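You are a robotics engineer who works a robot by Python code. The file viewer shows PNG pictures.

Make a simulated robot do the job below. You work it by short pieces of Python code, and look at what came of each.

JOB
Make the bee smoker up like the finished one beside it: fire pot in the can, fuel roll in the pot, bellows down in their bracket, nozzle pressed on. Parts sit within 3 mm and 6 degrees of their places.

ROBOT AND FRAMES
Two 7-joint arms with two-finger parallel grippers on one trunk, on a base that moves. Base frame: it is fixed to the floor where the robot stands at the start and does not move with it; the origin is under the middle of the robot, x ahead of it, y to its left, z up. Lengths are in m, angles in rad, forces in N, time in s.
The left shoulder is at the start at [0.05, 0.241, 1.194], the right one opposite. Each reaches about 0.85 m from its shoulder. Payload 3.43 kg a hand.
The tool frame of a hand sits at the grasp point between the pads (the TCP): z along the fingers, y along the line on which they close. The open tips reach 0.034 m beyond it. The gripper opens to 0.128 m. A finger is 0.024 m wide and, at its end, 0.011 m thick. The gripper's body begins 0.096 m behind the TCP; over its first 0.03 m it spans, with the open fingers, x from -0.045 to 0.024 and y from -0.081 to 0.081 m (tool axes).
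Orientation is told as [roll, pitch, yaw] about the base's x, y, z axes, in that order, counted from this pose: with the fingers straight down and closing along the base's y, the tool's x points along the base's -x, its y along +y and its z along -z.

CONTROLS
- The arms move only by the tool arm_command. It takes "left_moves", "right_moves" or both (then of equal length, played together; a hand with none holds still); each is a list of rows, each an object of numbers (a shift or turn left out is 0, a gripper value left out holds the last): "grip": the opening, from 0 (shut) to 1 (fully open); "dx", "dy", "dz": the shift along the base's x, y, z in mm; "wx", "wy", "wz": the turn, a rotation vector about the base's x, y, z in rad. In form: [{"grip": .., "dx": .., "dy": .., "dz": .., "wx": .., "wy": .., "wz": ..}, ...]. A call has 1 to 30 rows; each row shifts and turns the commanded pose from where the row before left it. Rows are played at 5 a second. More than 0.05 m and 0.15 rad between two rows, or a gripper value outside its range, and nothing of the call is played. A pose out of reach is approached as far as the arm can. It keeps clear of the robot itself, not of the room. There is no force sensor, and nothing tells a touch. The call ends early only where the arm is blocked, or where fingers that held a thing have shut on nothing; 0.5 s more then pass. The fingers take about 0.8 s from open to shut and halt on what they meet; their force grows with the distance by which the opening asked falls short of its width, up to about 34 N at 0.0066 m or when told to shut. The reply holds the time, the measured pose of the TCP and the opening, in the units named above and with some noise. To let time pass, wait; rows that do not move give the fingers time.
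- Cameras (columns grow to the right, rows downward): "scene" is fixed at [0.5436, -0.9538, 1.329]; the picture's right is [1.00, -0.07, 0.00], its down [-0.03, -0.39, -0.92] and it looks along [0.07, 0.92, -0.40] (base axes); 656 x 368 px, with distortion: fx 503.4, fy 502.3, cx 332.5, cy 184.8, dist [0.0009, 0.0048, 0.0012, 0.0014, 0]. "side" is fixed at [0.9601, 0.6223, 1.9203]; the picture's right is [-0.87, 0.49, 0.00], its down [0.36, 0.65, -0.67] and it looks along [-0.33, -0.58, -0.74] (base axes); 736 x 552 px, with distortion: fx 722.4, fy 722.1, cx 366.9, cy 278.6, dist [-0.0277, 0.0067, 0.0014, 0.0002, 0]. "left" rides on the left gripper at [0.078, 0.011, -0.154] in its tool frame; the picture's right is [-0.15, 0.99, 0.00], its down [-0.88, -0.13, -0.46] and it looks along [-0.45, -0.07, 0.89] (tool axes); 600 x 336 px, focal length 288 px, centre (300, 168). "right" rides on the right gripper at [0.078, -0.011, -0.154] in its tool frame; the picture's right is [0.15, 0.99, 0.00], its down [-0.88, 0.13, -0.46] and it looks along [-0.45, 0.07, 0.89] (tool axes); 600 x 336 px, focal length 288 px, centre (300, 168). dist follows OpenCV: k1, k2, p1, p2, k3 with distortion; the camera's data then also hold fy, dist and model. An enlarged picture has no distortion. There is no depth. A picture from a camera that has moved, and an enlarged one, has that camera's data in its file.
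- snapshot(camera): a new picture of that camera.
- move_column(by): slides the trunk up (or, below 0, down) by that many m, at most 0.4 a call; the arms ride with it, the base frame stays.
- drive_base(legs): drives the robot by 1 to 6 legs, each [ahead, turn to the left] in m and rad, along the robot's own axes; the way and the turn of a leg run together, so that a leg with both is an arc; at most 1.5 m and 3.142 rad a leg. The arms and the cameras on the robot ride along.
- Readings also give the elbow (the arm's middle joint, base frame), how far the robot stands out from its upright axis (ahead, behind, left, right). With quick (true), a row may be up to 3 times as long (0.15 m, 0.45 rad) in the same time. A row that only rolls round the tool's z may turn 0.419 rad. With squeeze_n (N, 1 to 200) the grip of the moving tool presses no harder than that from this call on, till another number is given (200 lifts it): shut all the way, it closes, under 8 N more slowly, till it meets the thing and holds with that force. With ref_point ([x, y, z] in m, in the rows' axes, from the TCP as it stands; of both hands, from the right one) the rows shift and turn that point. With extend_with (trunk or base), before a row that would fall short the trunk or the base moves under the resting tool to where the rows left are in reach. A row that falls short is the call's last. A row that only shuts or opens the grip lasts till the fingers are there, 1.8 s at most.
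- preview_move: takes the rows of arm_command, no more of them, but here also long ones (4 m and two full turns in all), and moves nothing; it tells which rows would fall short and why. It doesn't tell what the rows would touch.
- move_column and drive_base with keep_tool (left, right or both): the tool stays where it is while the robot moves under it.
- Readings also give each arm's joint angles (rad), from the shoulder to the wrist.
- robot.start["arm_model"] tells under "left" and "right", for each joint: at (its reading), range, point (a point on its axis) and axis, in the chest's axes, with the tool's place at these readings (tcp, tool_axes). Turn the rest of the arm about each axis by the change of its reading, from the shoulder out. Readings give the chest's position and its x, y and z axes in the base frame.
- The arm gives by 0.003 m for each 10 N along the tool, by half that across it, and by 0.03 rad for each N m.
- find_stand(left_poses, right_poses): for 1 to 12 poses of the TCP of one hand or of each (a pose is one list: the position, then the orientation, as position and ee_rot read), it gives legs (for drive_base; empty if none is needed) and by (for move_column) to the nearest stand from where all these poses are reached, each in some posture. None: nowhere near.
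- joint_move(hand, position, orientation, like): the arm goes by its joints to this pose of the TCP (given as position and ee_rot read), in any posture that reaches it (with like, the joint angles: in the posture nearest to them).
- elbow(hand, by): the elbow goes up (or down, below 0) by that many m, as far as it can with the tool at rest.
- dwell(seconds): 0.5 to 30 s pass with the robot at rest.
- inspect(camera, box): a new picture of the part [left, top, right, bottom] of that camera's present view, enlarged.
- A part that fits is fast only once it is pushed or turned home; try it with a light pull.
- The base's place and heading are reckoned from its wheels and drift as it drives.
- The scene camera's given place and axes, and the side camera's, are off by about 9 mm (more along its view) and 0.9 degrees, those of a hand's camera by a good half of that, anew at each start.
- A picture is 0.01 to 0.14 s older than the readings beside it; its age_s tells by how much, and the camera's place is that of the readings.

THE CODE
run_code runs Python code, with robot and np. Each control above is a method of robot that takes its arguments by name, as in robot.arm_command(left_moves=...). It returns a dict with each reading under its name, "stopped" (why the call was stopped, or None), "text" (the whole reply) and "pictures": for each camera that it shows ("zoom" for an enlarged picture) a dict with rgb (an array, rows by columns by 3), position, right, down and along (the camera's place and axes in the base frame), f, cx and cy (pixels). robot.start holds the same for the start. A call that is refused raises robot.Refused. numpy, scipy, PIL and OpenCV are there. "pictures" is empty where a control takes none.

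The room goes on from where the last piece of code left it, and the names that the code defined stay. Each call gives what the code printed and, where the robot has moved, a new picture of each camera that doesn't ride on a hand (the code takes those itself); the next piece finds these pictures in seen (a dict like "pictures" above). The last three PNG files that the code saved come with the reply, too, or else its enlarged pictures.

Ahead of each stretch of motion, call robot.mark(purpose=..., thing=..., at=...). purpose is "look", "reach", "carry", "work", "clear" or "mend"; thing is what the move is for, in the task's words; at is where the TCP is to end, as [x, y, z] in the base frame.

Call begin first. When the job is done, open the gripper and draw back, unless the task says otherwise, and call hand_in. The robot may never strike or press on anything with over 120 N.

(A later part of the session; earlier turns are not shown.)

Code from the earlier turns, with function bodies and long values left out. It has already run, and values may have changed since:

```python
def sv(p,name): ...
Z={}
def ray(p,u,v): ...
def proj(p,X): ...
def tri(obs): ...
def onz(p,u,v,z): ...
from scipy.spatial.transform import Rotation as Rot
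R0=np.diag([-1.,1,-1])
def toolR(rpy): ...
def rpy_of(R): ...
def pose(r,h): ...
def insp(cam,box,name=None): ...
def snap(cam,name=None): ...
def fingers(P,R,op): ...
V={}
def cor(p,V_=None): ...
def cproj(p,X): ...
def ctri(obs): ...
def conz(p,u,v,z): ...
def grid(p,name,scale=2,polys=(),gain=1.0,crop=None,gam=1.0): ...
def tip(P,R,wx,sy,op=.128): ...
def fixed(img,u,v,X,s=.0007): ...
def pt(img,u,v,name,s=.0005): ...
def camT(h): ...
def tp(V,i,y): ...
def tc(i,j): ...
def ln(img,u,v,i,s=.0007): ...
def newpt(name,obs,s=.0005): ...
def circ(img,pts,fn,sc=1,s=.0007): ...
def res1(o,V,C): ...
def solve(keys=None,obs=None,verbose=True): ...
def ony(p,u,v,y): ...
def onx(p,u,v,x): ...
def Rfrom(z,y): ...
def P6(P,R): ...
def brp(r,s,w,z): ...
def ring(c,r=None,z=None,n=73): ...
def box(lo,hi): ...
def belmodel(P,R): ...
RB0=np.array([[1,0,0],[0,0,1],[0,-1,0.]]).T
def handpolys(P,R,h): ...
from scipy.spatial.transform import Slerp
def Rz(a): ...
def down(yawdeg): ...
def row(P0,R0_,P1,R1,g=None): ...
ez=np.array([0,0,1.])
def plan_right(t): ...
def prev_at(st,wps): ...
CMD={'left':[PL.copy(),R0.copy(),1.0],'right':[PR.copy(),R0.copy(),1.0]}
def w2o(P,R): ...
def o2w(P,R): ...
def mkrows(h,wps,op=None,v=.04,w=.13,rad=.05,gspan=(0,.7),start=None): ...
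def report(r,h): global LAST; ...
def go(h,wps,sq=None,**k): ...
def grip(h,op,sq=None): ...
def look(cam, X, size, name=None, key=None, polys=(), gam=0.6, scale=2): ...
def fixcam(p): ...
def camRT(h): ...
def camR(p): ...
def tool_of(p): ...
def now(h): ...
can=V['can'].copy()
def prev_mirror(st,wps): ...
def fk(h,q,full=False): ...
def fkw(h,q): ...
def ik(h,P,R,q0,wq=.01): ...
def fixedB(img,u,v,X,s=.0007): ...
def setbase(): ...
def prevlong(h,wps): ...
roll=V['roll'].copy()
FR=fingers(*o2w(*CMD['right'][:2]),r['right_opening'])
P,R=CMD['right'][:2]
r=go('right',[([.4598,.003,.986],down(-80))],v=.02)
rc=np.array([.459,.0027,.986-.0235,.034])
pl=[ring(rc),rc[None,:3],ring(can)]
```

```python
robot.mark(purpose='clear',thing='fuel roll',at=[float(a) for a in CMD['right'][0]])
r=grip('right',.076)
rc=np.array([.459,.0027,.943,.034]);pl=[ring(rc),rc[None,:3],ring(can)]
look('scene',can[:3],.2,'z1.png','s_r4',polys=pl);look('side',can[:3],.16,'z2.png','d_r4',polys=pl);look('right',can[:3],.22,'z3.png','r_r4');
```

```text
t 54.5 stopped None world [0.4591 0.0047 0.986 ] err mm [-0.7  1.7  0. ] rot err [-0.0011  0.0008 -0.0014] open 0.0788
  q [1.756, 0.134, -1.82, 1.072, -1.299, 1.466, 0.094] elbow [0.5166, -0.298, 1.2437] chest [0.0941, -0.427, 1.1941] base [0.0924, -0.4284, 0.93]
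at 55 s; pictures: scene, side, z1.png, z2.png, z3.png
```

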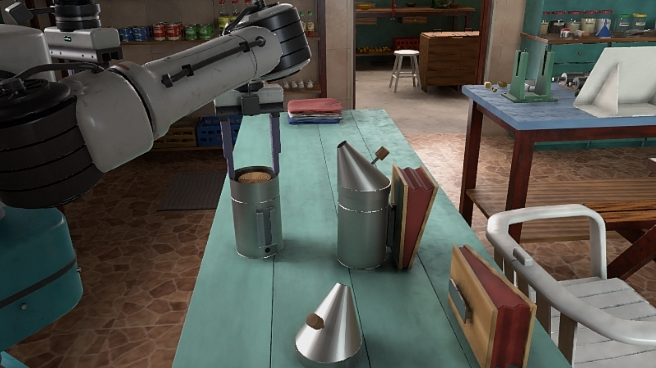

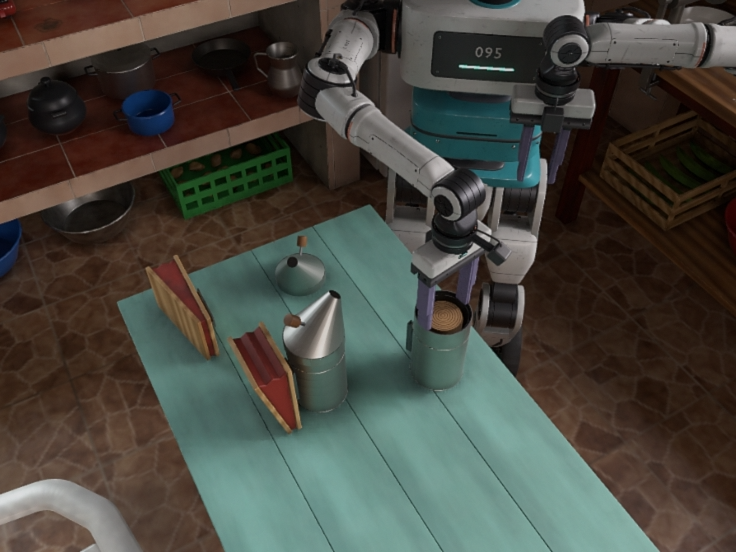

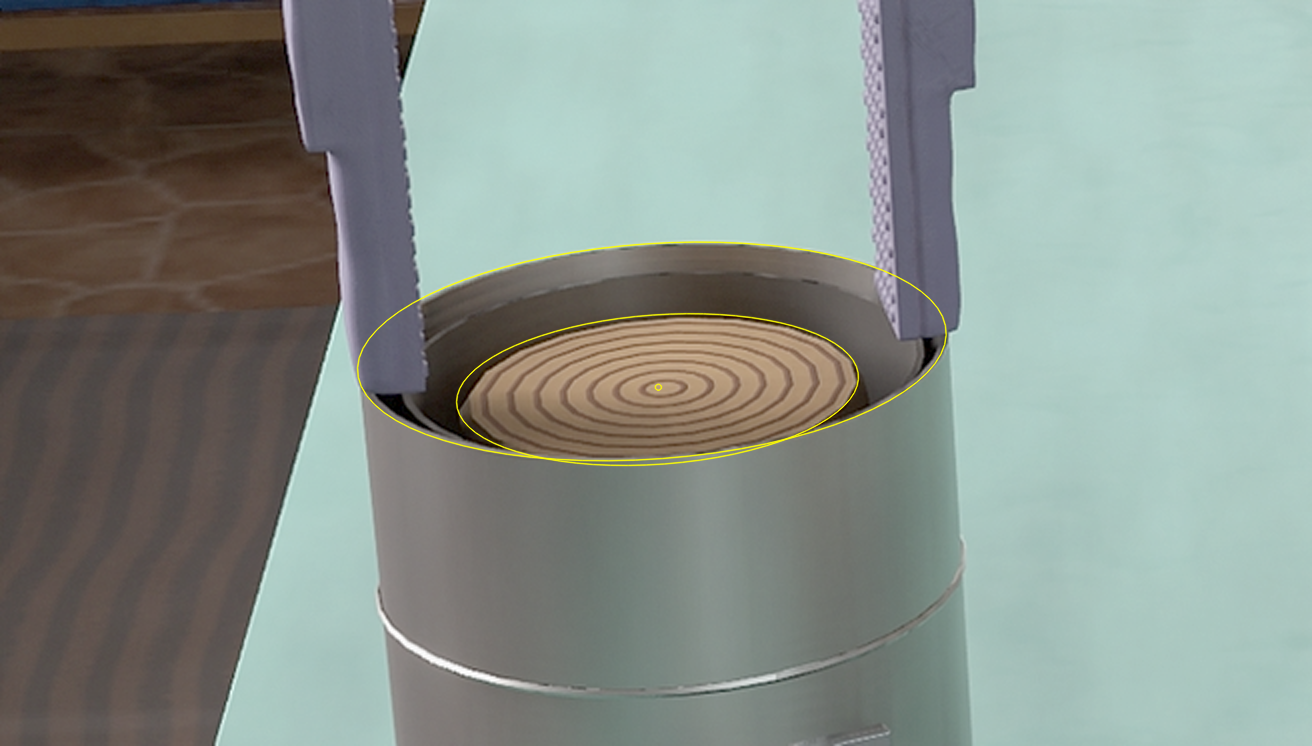

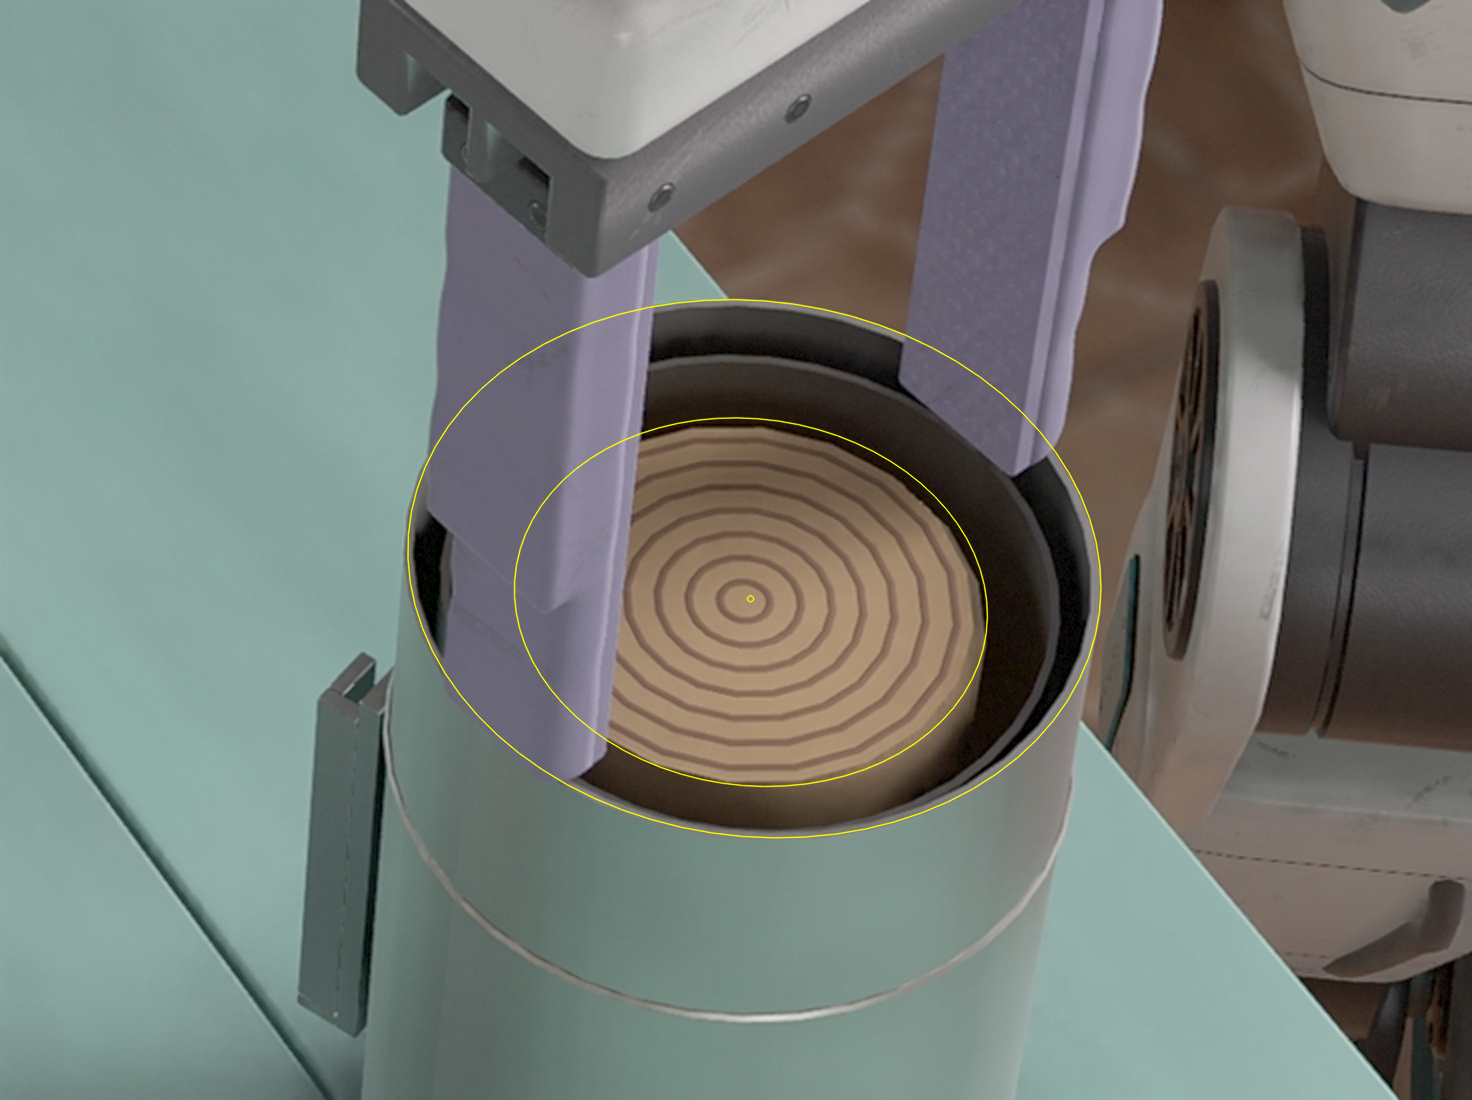

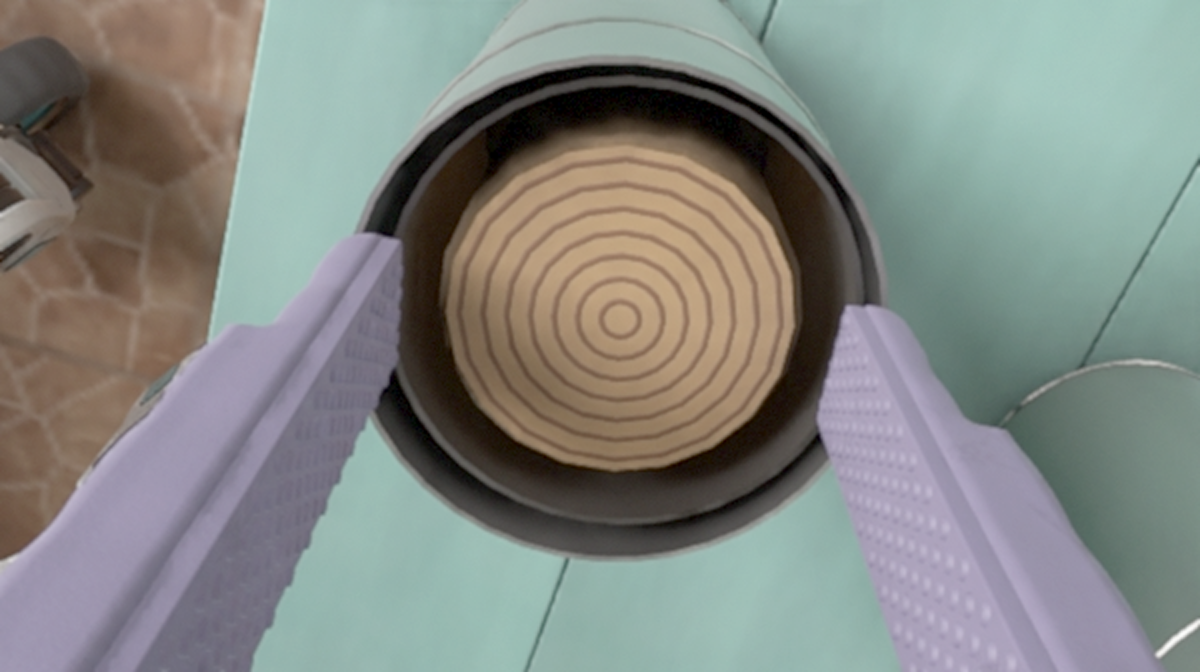

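```python
print('roll',ctri([(Z['s_r4'],663/2,388/2),(Z['d_r4'],744/2,601/2)]))
S=Z['s_tg'];D=Z['d_tg']
TT=np.array([ctri([(S,150+a[0]/3,a[1]/3),(D,280+b[0]/4,130+b[1]/4)])[0] for a,b in [((553,715),(392,104)),((578,713),(361,119)),((255,202),(777,841)),((279,197),(746,854)),((236,396),(821,1008))]]);print(TT)
old=np.array([[.7924,-.3412,.8547],[.7949,-.341,.8545],[.7921,-.2574,.8504],[.7946,-.2571,.8506],[.792,-.2575,.8288]])
PB0=np.array([.8041,-.2231,.8396])+(TT-old).mean(0);print(PB0,V['b1'],V['b2'])
t=np.radians(25);Rg=Rfrom([0,np.cos(t),-np.sin(t)],[1,0,0]);Pg=np.array([(V['b1'][0]+V['b2'][0])/2,PB0[1]-.178,PB0[2]]);print(Pg)
phi=V['br'][0];nB=np.array([np.cos(phi),np.sin(phi),0]);wB=np.array([-nB[1],nB[0],0])
RBf=np.stack([nB,wB,ez],1);PBf=np.array([*V['can'][:2],.782])+nB*.0662
Rrel=RB0.T@Rg;Prel=RB0.T@(Pg-PB0);Pf=PBf+RBf@Prel;Rf=RBf@Rrel
def mid(Ra,Rb_,s): return Slerp([0,1],Rot.from_matrix([Ra,Rb_]))(s).as_matrix()
way=[([.46,0,1.03],down(-80)),([.56,-.22,1.05],mid(down(-80),Rg,.3)),([.82,-.47,.93],mid(down(-80),Rg,.95)),(Pg-Rg[:,2]*.055,Rg)]
rest=[(Pg,Rg),(Pg+[0,0,.06],Rg),([.72,-.34,1.05],mid(Rg,Rf,.35)),([.57,-.24,1.09],mid(Rg,Rf,.8)),(Pf+nB*.04+[0,0,.1],Rf),(Pf+[0,0,.09],Rf),(Pf,Rf)]
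print(prevlong('right',way+rest))
robot.mark(purpose='reach',thing='bellows',at=[float(a) for a in w2o(Pg,Rg)[0]])
r=go('right',way,op=.095,v=.04,gspan=(.15,.7))
FR=fingers(*o2w(*CMD['right'][:2]),r['right_opening'])
look('side',Pg,.22,'z1.png','d_b1',polys=FR+belmodel(PB0,RB0));look('right',Pg+[0,.03,0],.4,'z2.png','r_b1',polys=belmodel(PB0,RB0));
```

```text
roll (array([0.4599, 0.0025, 0.9429]), [9.544792611020442e-05, 9.544792611019879e-05])
[[ 0.7932 -0.3424  0.8556]
 [ 0.7957 -0.3422  0.8554]
 [ 0.7931 -0.2585  0.8512]
 [ 0.7956 -0.2582  0.8514]
 [ 0.793  -0.2586  0.8296]]
[ 0.805  -0.2242  0.8405] [ 0.8088 -0.4057  0.8982] [ 0.866  -0.4012  0.8985]
[ 0.8374 -0.4022  0.8405]
every row is in reach
t 59.7 stopped None world [ 0.8376 -0.4519  0.8621] err mm [ 0.3  0.2 -1.6] rot err [-0.0005 -0.0059 -0.0005] open 0.0936
  q [1.239, 1.347, -2.435, 0.749, 0.67, 1.319, -2.295] elbow [0.5995, -0.6521, 1.1559] chest [0.0942, -0.4269, 1.1946] base [0.0924, -0.4283, 0.93]
at 60 s; pictures: scene, side, z1.png, z2.png
```

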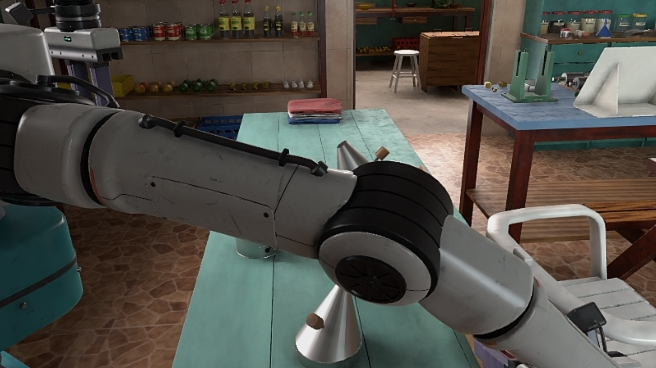

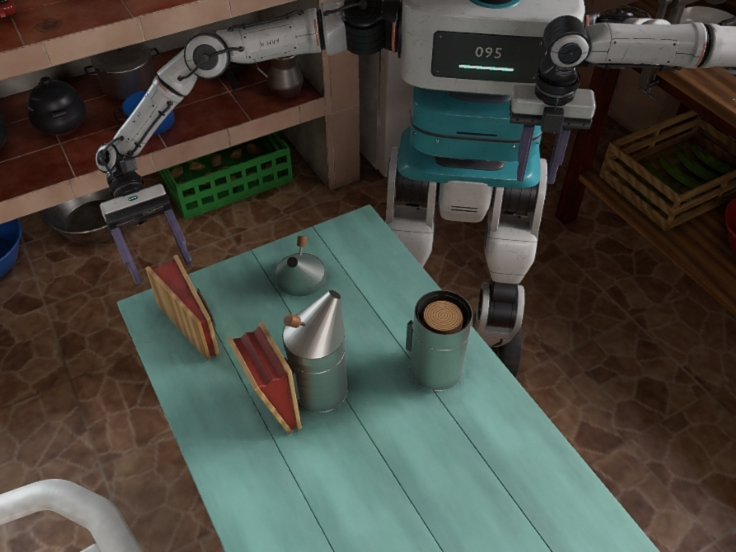

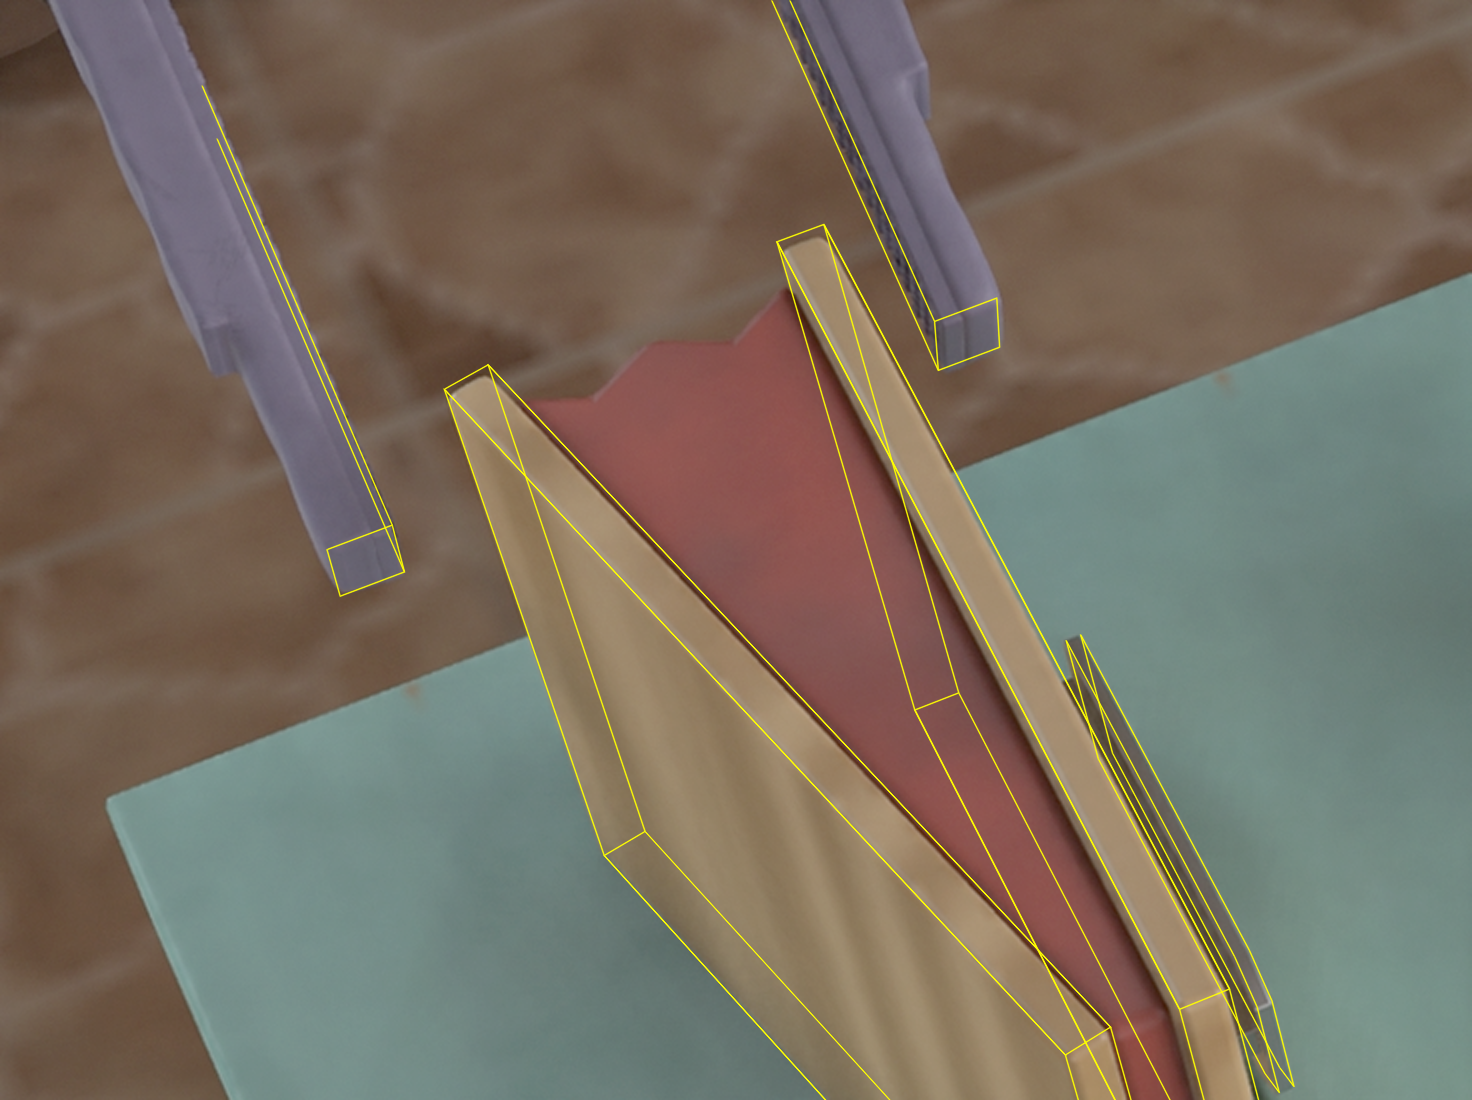

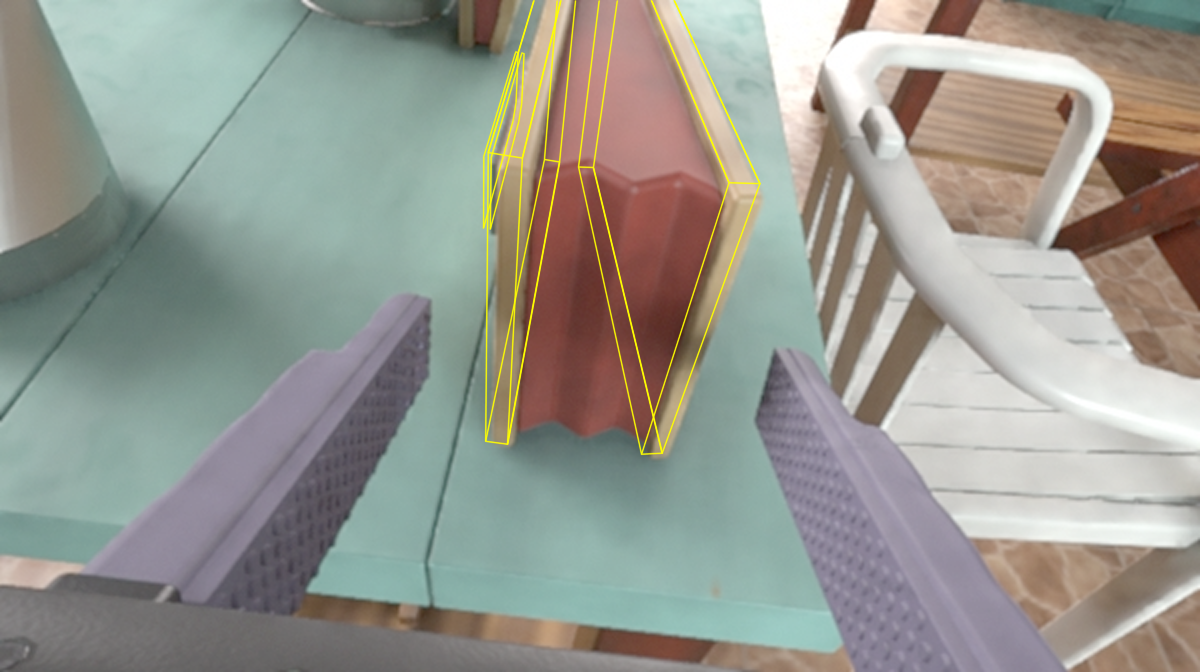

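```python
Pg=Pg+[.0004,0,0]
print(prevlong('right',rest))
r=go('right',[(Pg,Rg)],op=.08,v=.025,gspan=(.3,1))
look('right',Pg+[0,0,.01],.3,None,'r_b2');
r=grip('right',0,sq=200)
FR=fingers(*o2w(*CMD['right'][:2]),r['right_opening'])
look('side',Pg+[0,.09,0],.32,'z1.png','d_b3',polys=FR+belmodel(PB0,RB0));look('right',Pg+[0,0,.01],.3,'z2.png','r_b3');
print(prevlong('right',rest[1:]))
```

```text
every row is in reach
t 61.0 stopped None world [ 0.8379 -0.4013  0.8409] err mm [0.1 1.  0.5] rot err [-0.0014  0.003   0.0025] open 0.0798
  q [1.114, 1.276, -2.22, 0.75, 0.609, 1.213, -2.265] elbow [0.6029, -0.6324, 1.1369] chest [0.0941, -0.427, 1.194] base [0.0924, -0.4284, 0.93]
t 62.1 stopped None world [ 0.8382 -0.4018  0.8412] err mm [0.4 0.5 0.8] rot err [-0.0014  0.003   0.0025] open 0.0656
  q [1.11, 1.272, -2.218, 0.742, 0.611, 1.22, -2.264] elbow [0.6072, -0.6339, 1.1362] chest [0.0938, -0.427, 1.194] base [0.0924, -0.4284, 0.93]
every row is in reach
at 62 s; pictures: scene, side, z1.png, z2.png
```

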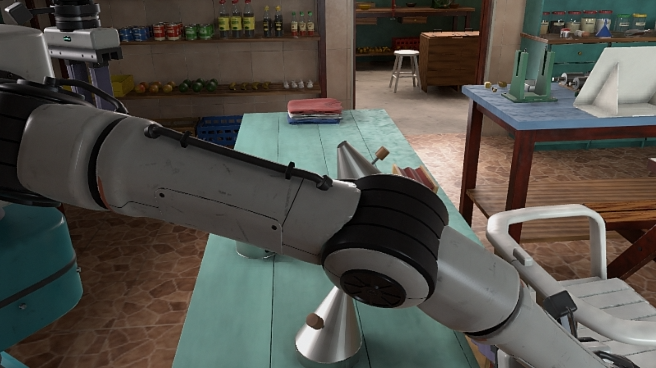

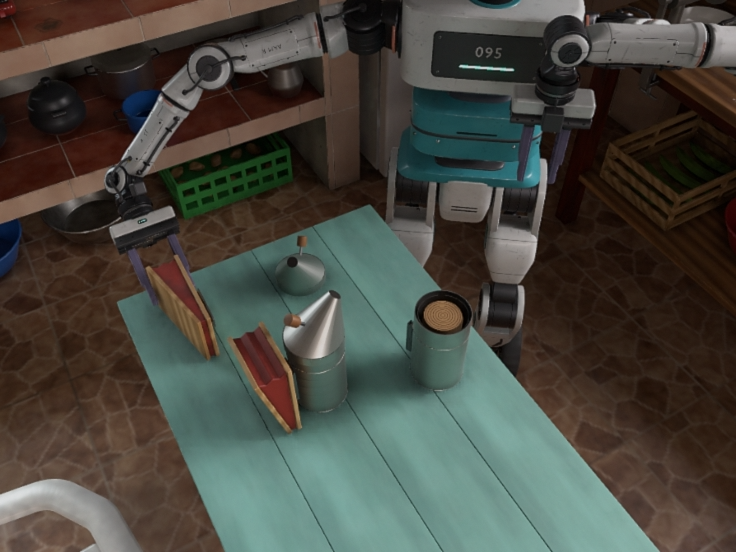

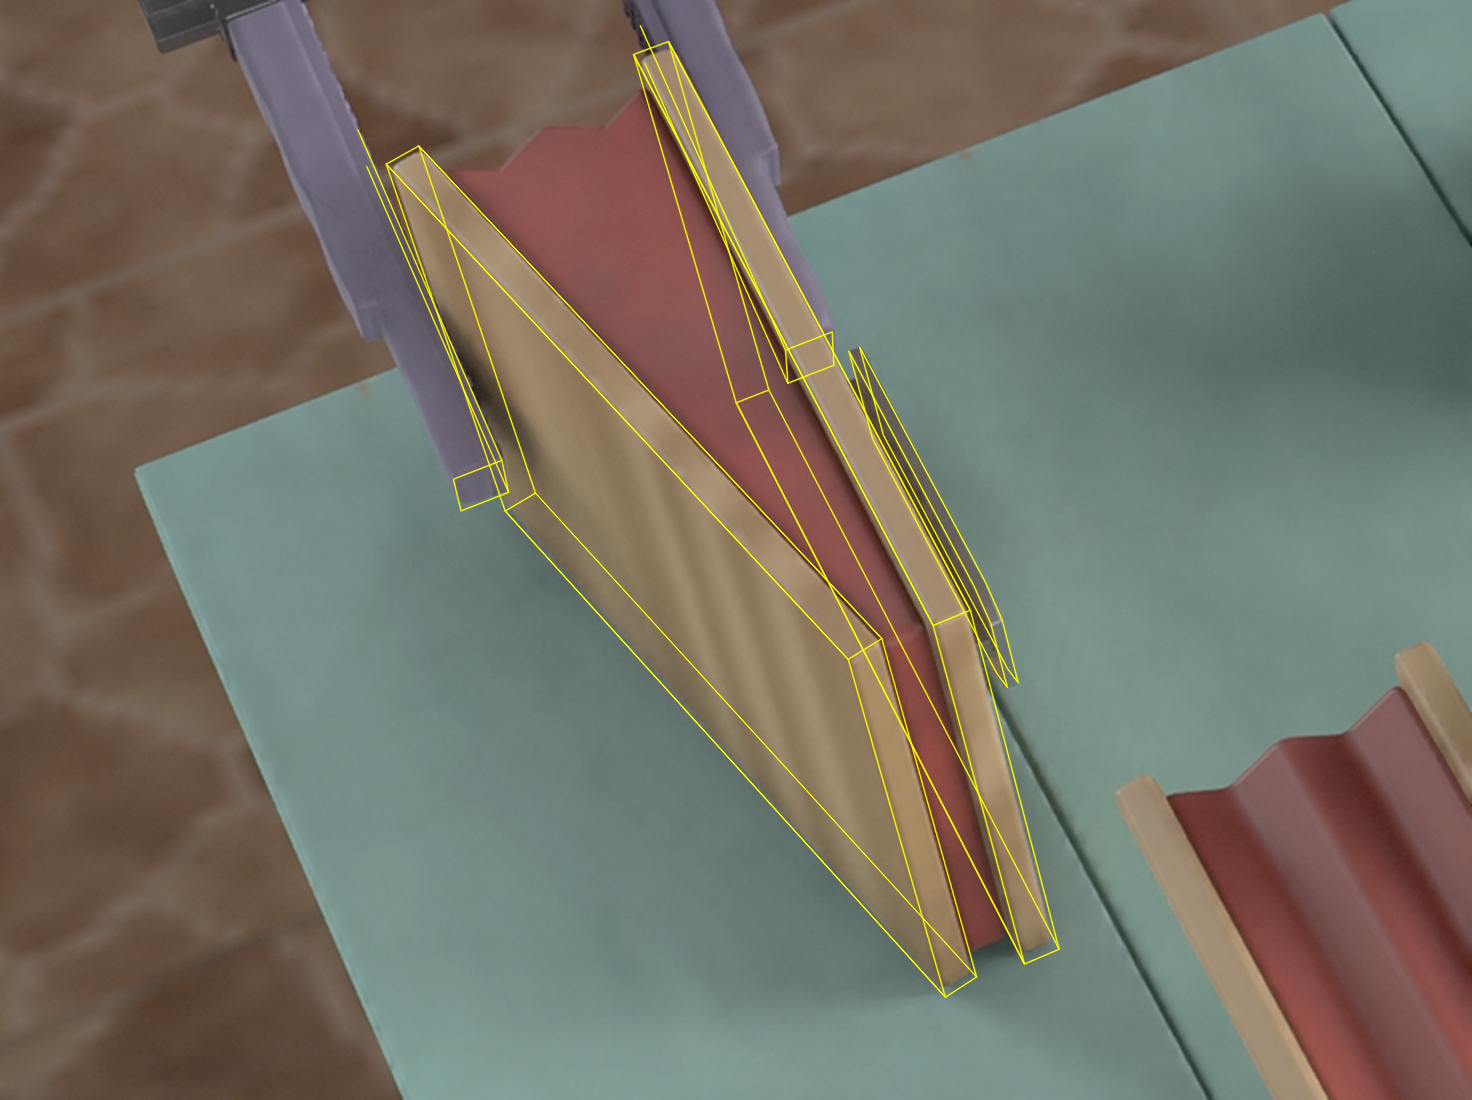

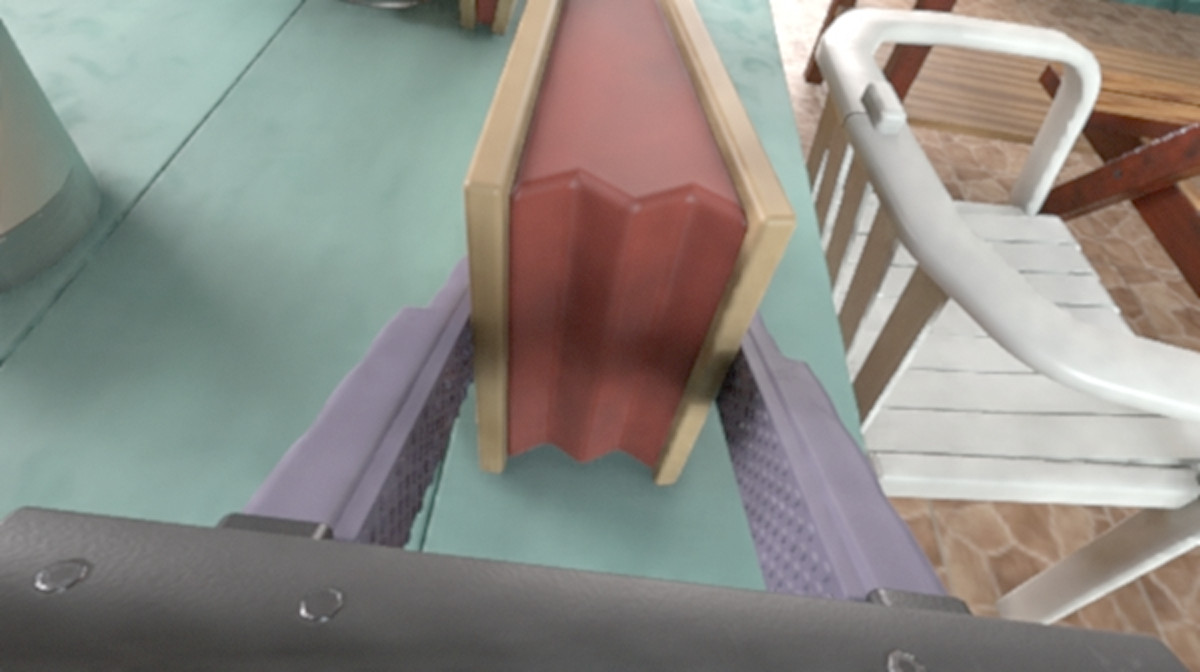

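```python
def dens(polys,n=10): return np.concatenate([p[:-1]+(p[1:]-p[:-1])*s for p in polys for s in np.linspace(0,1,n)])
def dcyl(X,c,r,zt):
    a=np.linalg.norm(X[:,:2]-c[:2],axis=1)-r;b=X[:,2]-zt
    return np.min(np.where((a<0)&(b<0),np.maximum(a,b),np.hypot(np.maximum(a,0),np.maximum(b,0))))
def dbox(X,lo,hi): return np.min(np.linalg.norm(np.maximum(0,np.maximum(np.array(lo)-X,X-hi)),axis=1))
HAND=dens([box([-.024,-.081,-.15],[.024,.081,-.096]),box([-.045,-.02,-.14],[0,.02,-.1]),box([.065,-.035,-.19],[.102,.012,-.156]),box([-.045,-.045,-.28],[.045,.045,-.15])])
def clear_(h,wps,held,**k):
    rows,_=mkrows(h,wps,**k);P,R=CMD[h][:2];out=[]
    for a in rows:
        P=P+np.array([a['dx'],a['dy'],a['dz']])/1000;R=Rot.from_rotvec([a['wx'],a['wy'],a['wz']]).as_matrix()@R
        p,r_=o2w(P,R);X=np.concatenate([HAND,held])@r_.T+p
        out.append([X[:,2].min()-.781,dcyl(X,V['fin'],.055,1.04),dbox(X,[.74,-.123,.7],[.81,-.003,.968]),dcyl(X,V['noz'],.056,.888),dcyl(X,can,.05,.951)])
    return np.array(out)
heldB=(dens(belmodel(PB0,RB0))-Pg)@Rg
carry=[(Pg+[0,0,.06],Rg),([.72,-.35,1.05],mid(Rg,Rf,.35)),([.56,-.24,1.09],mid(Rg,Rf,.8)),(Pf+nB*.04+[0,0,.102],Rf),(Pf+nB*.006+[0,0,.092],Rf)]
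c=clear_('right',carry,heldB,v=.032,w=.1);print(len(c));print(c)
assert c[:,1:4].min()>.02 and c[:,4].min()>.005
robot.mark(purpose='carry',thing='bellows',at=[float(a) for a in w2o(Pf,Rf)[0]])
r=go('right',carry,v=.032,w=.1)
def belpose():
    p,r_=o2w(*CMD['right'][:2]);Rb_=r_@Rrel.T;return p-Rb_@Prel,Rb_
XB=np.array([*can[:2],.895])+nB*.056
def brmodel():
    b=V['br'];o=np.array([*V['can'][:2],0]);Rm=Rz(b[0])
    return [o+m@Rm.T for m in[box([b[1],-b[5],b[8]],[b[2],b[5],b[11]]),box([b[3],-b[5],b[8]],[b[4],b[5],b[10]])]]
look('side',XB+[0,0,.06]+nB*.02,.3,'z1.png','d_b4',polys=belmodel(*belpose()));look('scene',XB+[0,0,.05]+nB*.02,.48,'z2.png','s_b4',polys=belmodel(*belpose()));look('left',XB+[0,0,.01],.2,'z3.png','l_b4');
```

```text
24
[[0.0131 0.1522 0.1012 0.1544 0.3636]
 [0.0383 0.1519 0.1011 0.1541 0.3633]
 [0.0625 0.1459 0.0962 0.1478 0.3576]
 [0.0735 0.1338 0.0847 0.1361 0.3468]
 [0.0837 0.1207 0.0749 0.1243 0.3339]
 [0.0942 0.1084 0.0675 0.1076 0.3211]
 [0.1051 0.0969 0.0624 0.0968 0.3082]
 [0.1164 0.0859 0.0598 0.0929 0.2954]
 [0.1242 0.0747 0.0564 0.0913 0.2818]
 [0.1272 0.0628 0.0514 0.0881 0.267 ]
 [0.1254 0.0503 0.0446 0.0825 0.2511]
 [0.1221 0.0383 0.0378 0.0754 0.2349]
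 [0.1198 0.0281 0.0376 0.0659 0.219 ]
 [0.1186 0.0206 0.0452 0.0583 0.2022]
 [0.1185 0.0172 0.0589 0.0554 0.1857]
 [0.1196 0.019  0.0758 0.0552 0.1698]
 [0.121  0.0249 0.0941 0.0613 0.1539]
 [0.12   0.0307 0.1108 0.0743 0.1355]
 [0.1166 0.0358 0.1264 0.0933 0.114 ]
 [0.1111 0.0418 0.1416 0.1167 0.0899]
 [0.1064 0.0502 0.155  0.1417 0.0654]
 [0.1018 0.0599 0.1685 0.1684 0.0403]
 [0.096  0.0599 0.1761 0.1868 0.0199]
 [0.093  0.0604 0.1799 0.1958 0.0098]]
Traceback (most recent call last):
  File "code37", line 18, in <module>
    assert c[:,1:4].min()>.02 and c[:,4].min()>.005
           ^^^^^^^^^^^^^^^^^^^^^^^^^^^^^^^^^^^^^^^^
AssertionError
at 62 s; pictures: none, as the robot has not moved
```

```python
carry=[(Pg+[0,0,.06],Rg),([.72,-.375,1.05],mid(Rg,Rf,.38)),([.555,-.26,1.09],mid(Rg,Rf,.83)),(Pf+nB*.04+[0,0,.102],Rf),(Pf+nB*.006+[0,0,.092],Rf)]
c=clear_('right',carry,heldB,v=.032,w=.1);print(len(c),c.min(0))
pv=prevlong('right',carry+[(Pf,Rf)]);print(pv)
assert c[:,1:4].min()>.025 and c[:,4].min()>.005 and 'every row' in pv
robot.mark(purpose='carry',thing='bellows',at=[float(a) for a in w2o(Pf,Rf)[0]])
r=go('right',carry,v=.032,w=.1)
def belpose():
    p,r_=o2w(*CMD['right'][:2]);Rb_=r_@Rrel.T;return p-Rb_@Prel,Rb_
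XB=np.array([*can[:2],.895])+nB*.056
def brmodel():
    b=V['br'];o=np.array([*V['can'][:2],0]);Rm=Rz(b[0])
    return [o+m@Rm.T for m in[box([b[1],-b[5],b[8]],[b[2],b[5],b[11]]),box([b[3],-b[5],b[8]],[b[4],b[5],b[10]])]]
look('side',XB+[0,0,.06]+nB*.02,.3,'z1.png','d_b4',polys=belmodel(*belpose()));look('scene',XB+[0,0,.05]+nB*.02,.48,'z2.png','s_b4',polys=belmodel(*belpose()));look('left',XB+[0,0,.01],.2,'z3.png','l_b4');
```

```text
25 [0.0132 0.0456 0.0569 0.0317 0.0098]
every row is in reach
t 67.7 stopped None world [ 0.499  -0.0949  1.0531] err mm [-0.9 -0.8  1.1] rot err [ 0.0039  0.0002 -0.0003] open 0.0656
  q [1.691, 0.426, -1.545, 1.086, -1.091, 1.827, 1.281] elbow [0.5773, -0.3652, 1.2311] chest [0.0943, -0.4269, 1.1942] base [0.0924, -0.4284, 0.93]
at 68 s; pictures: scene, side, z1.png, z2.png, z3.png
```

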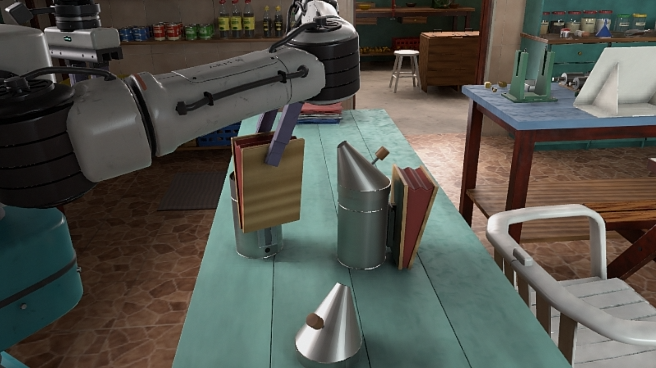

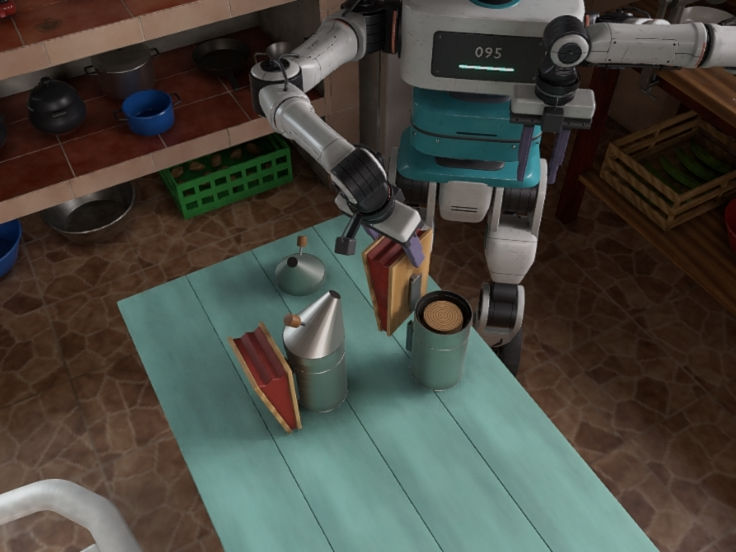

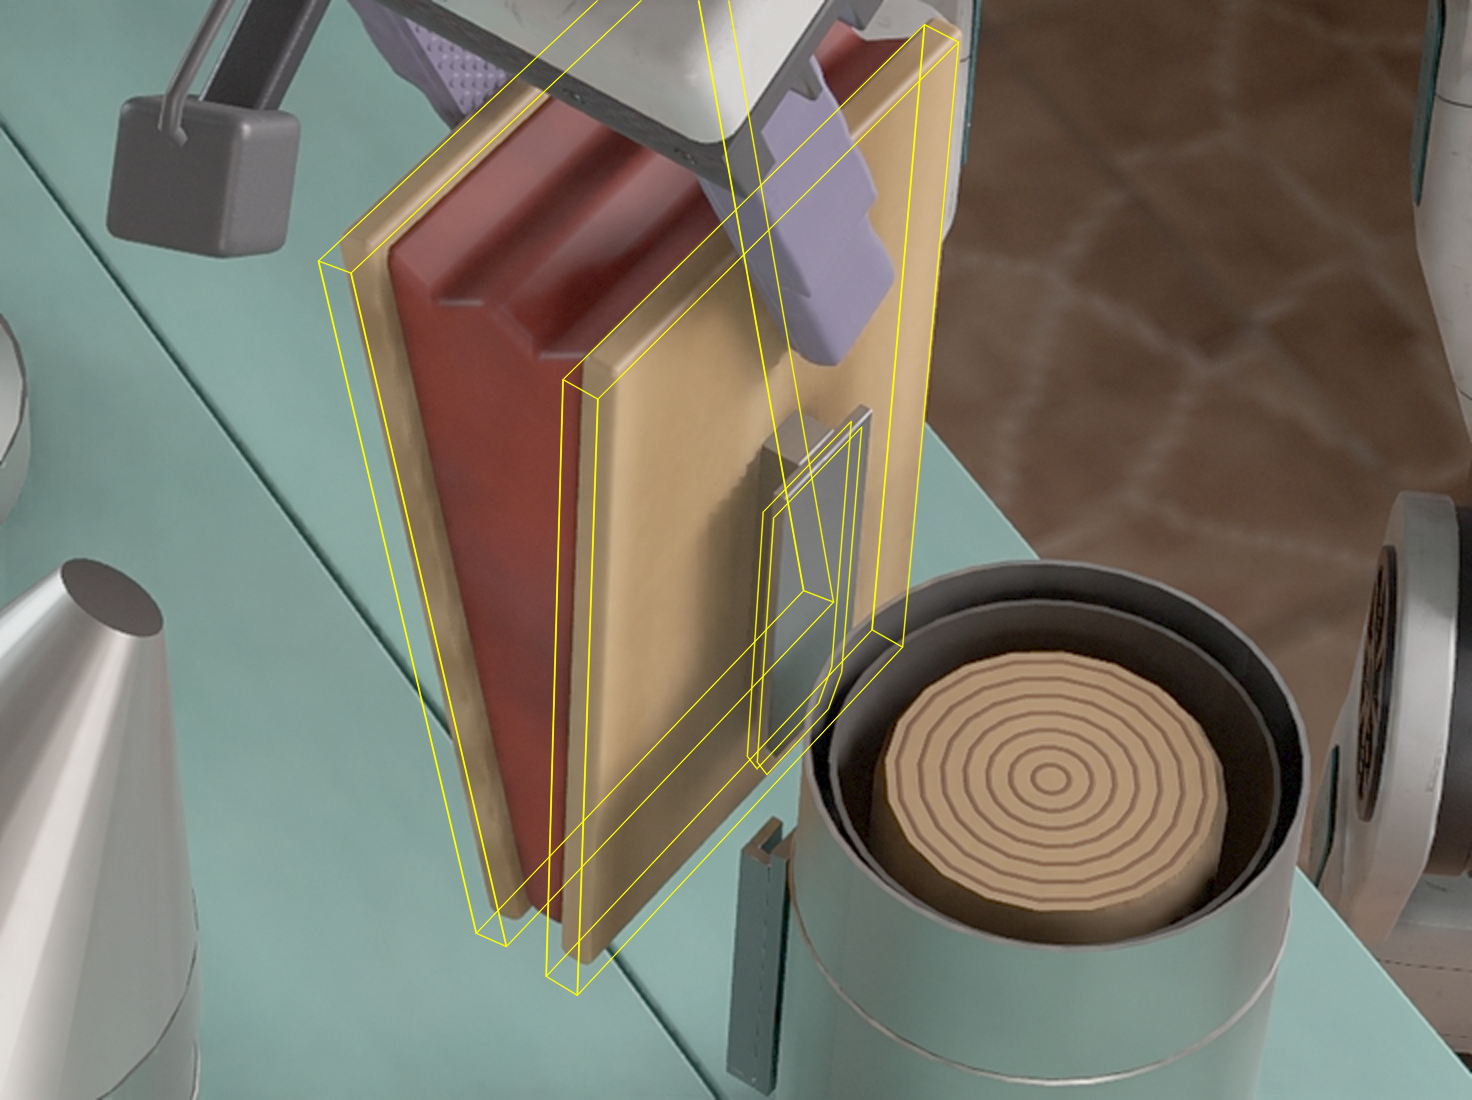

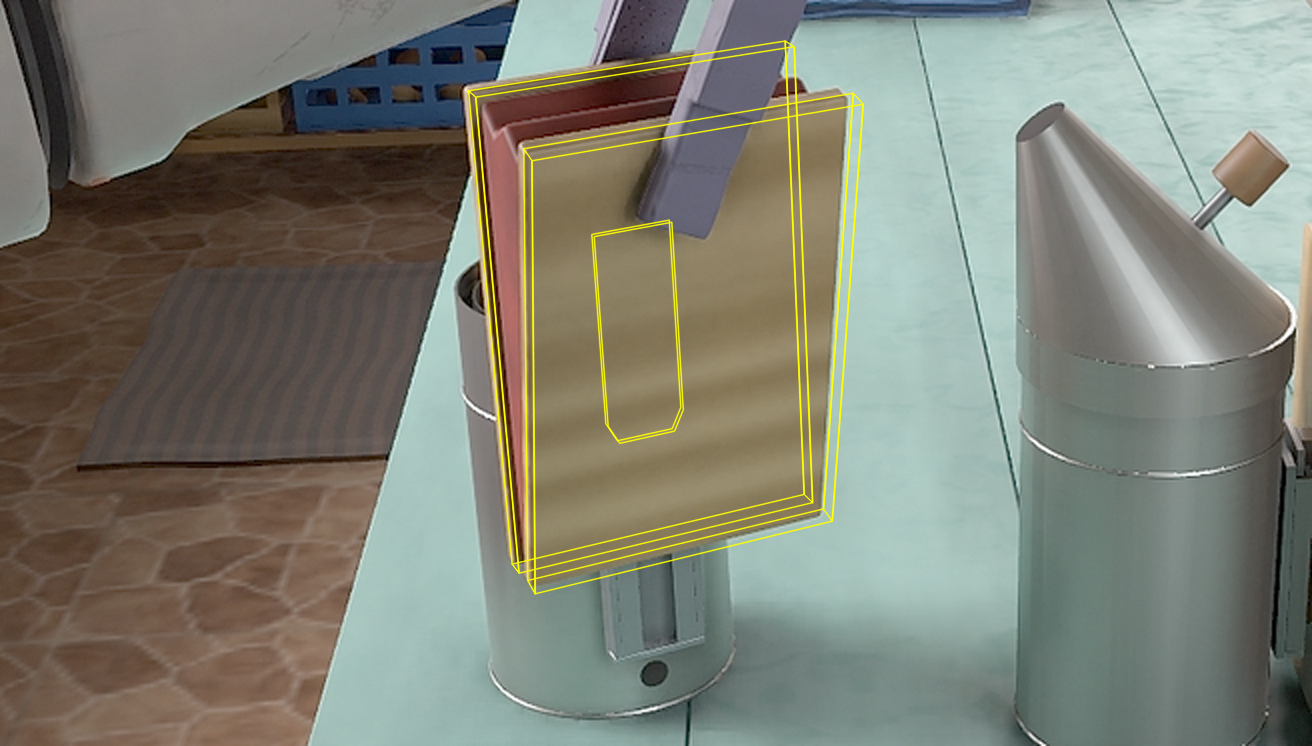

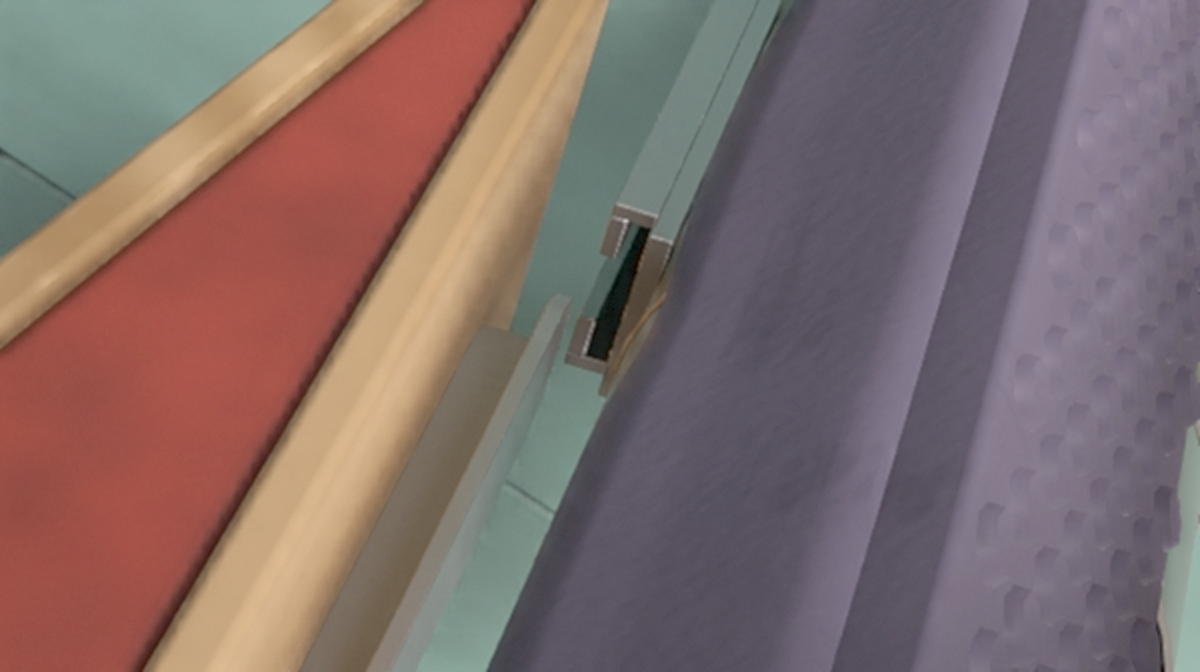

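```python
p=look('side',XB+[0,0,.04]+nB*.01,.1,None,'d_b5');grid(p,'z1.png',gam=.55,scale=3,crop=(200,70,520,470))
p=look('left',XB+[0,0,.035]+nB*.005,.1,'z2.png','l_b5')
p=look('scene',XB+[0,0,.055]+nB*.04,.4,'z3.png','s_b5')
p=look('right',o2w(*CMD['right'][:2])[0],.3,None,'r_b5')
```

```text
at 68 s; pictures: z1.png, z2.png, z3.png
```

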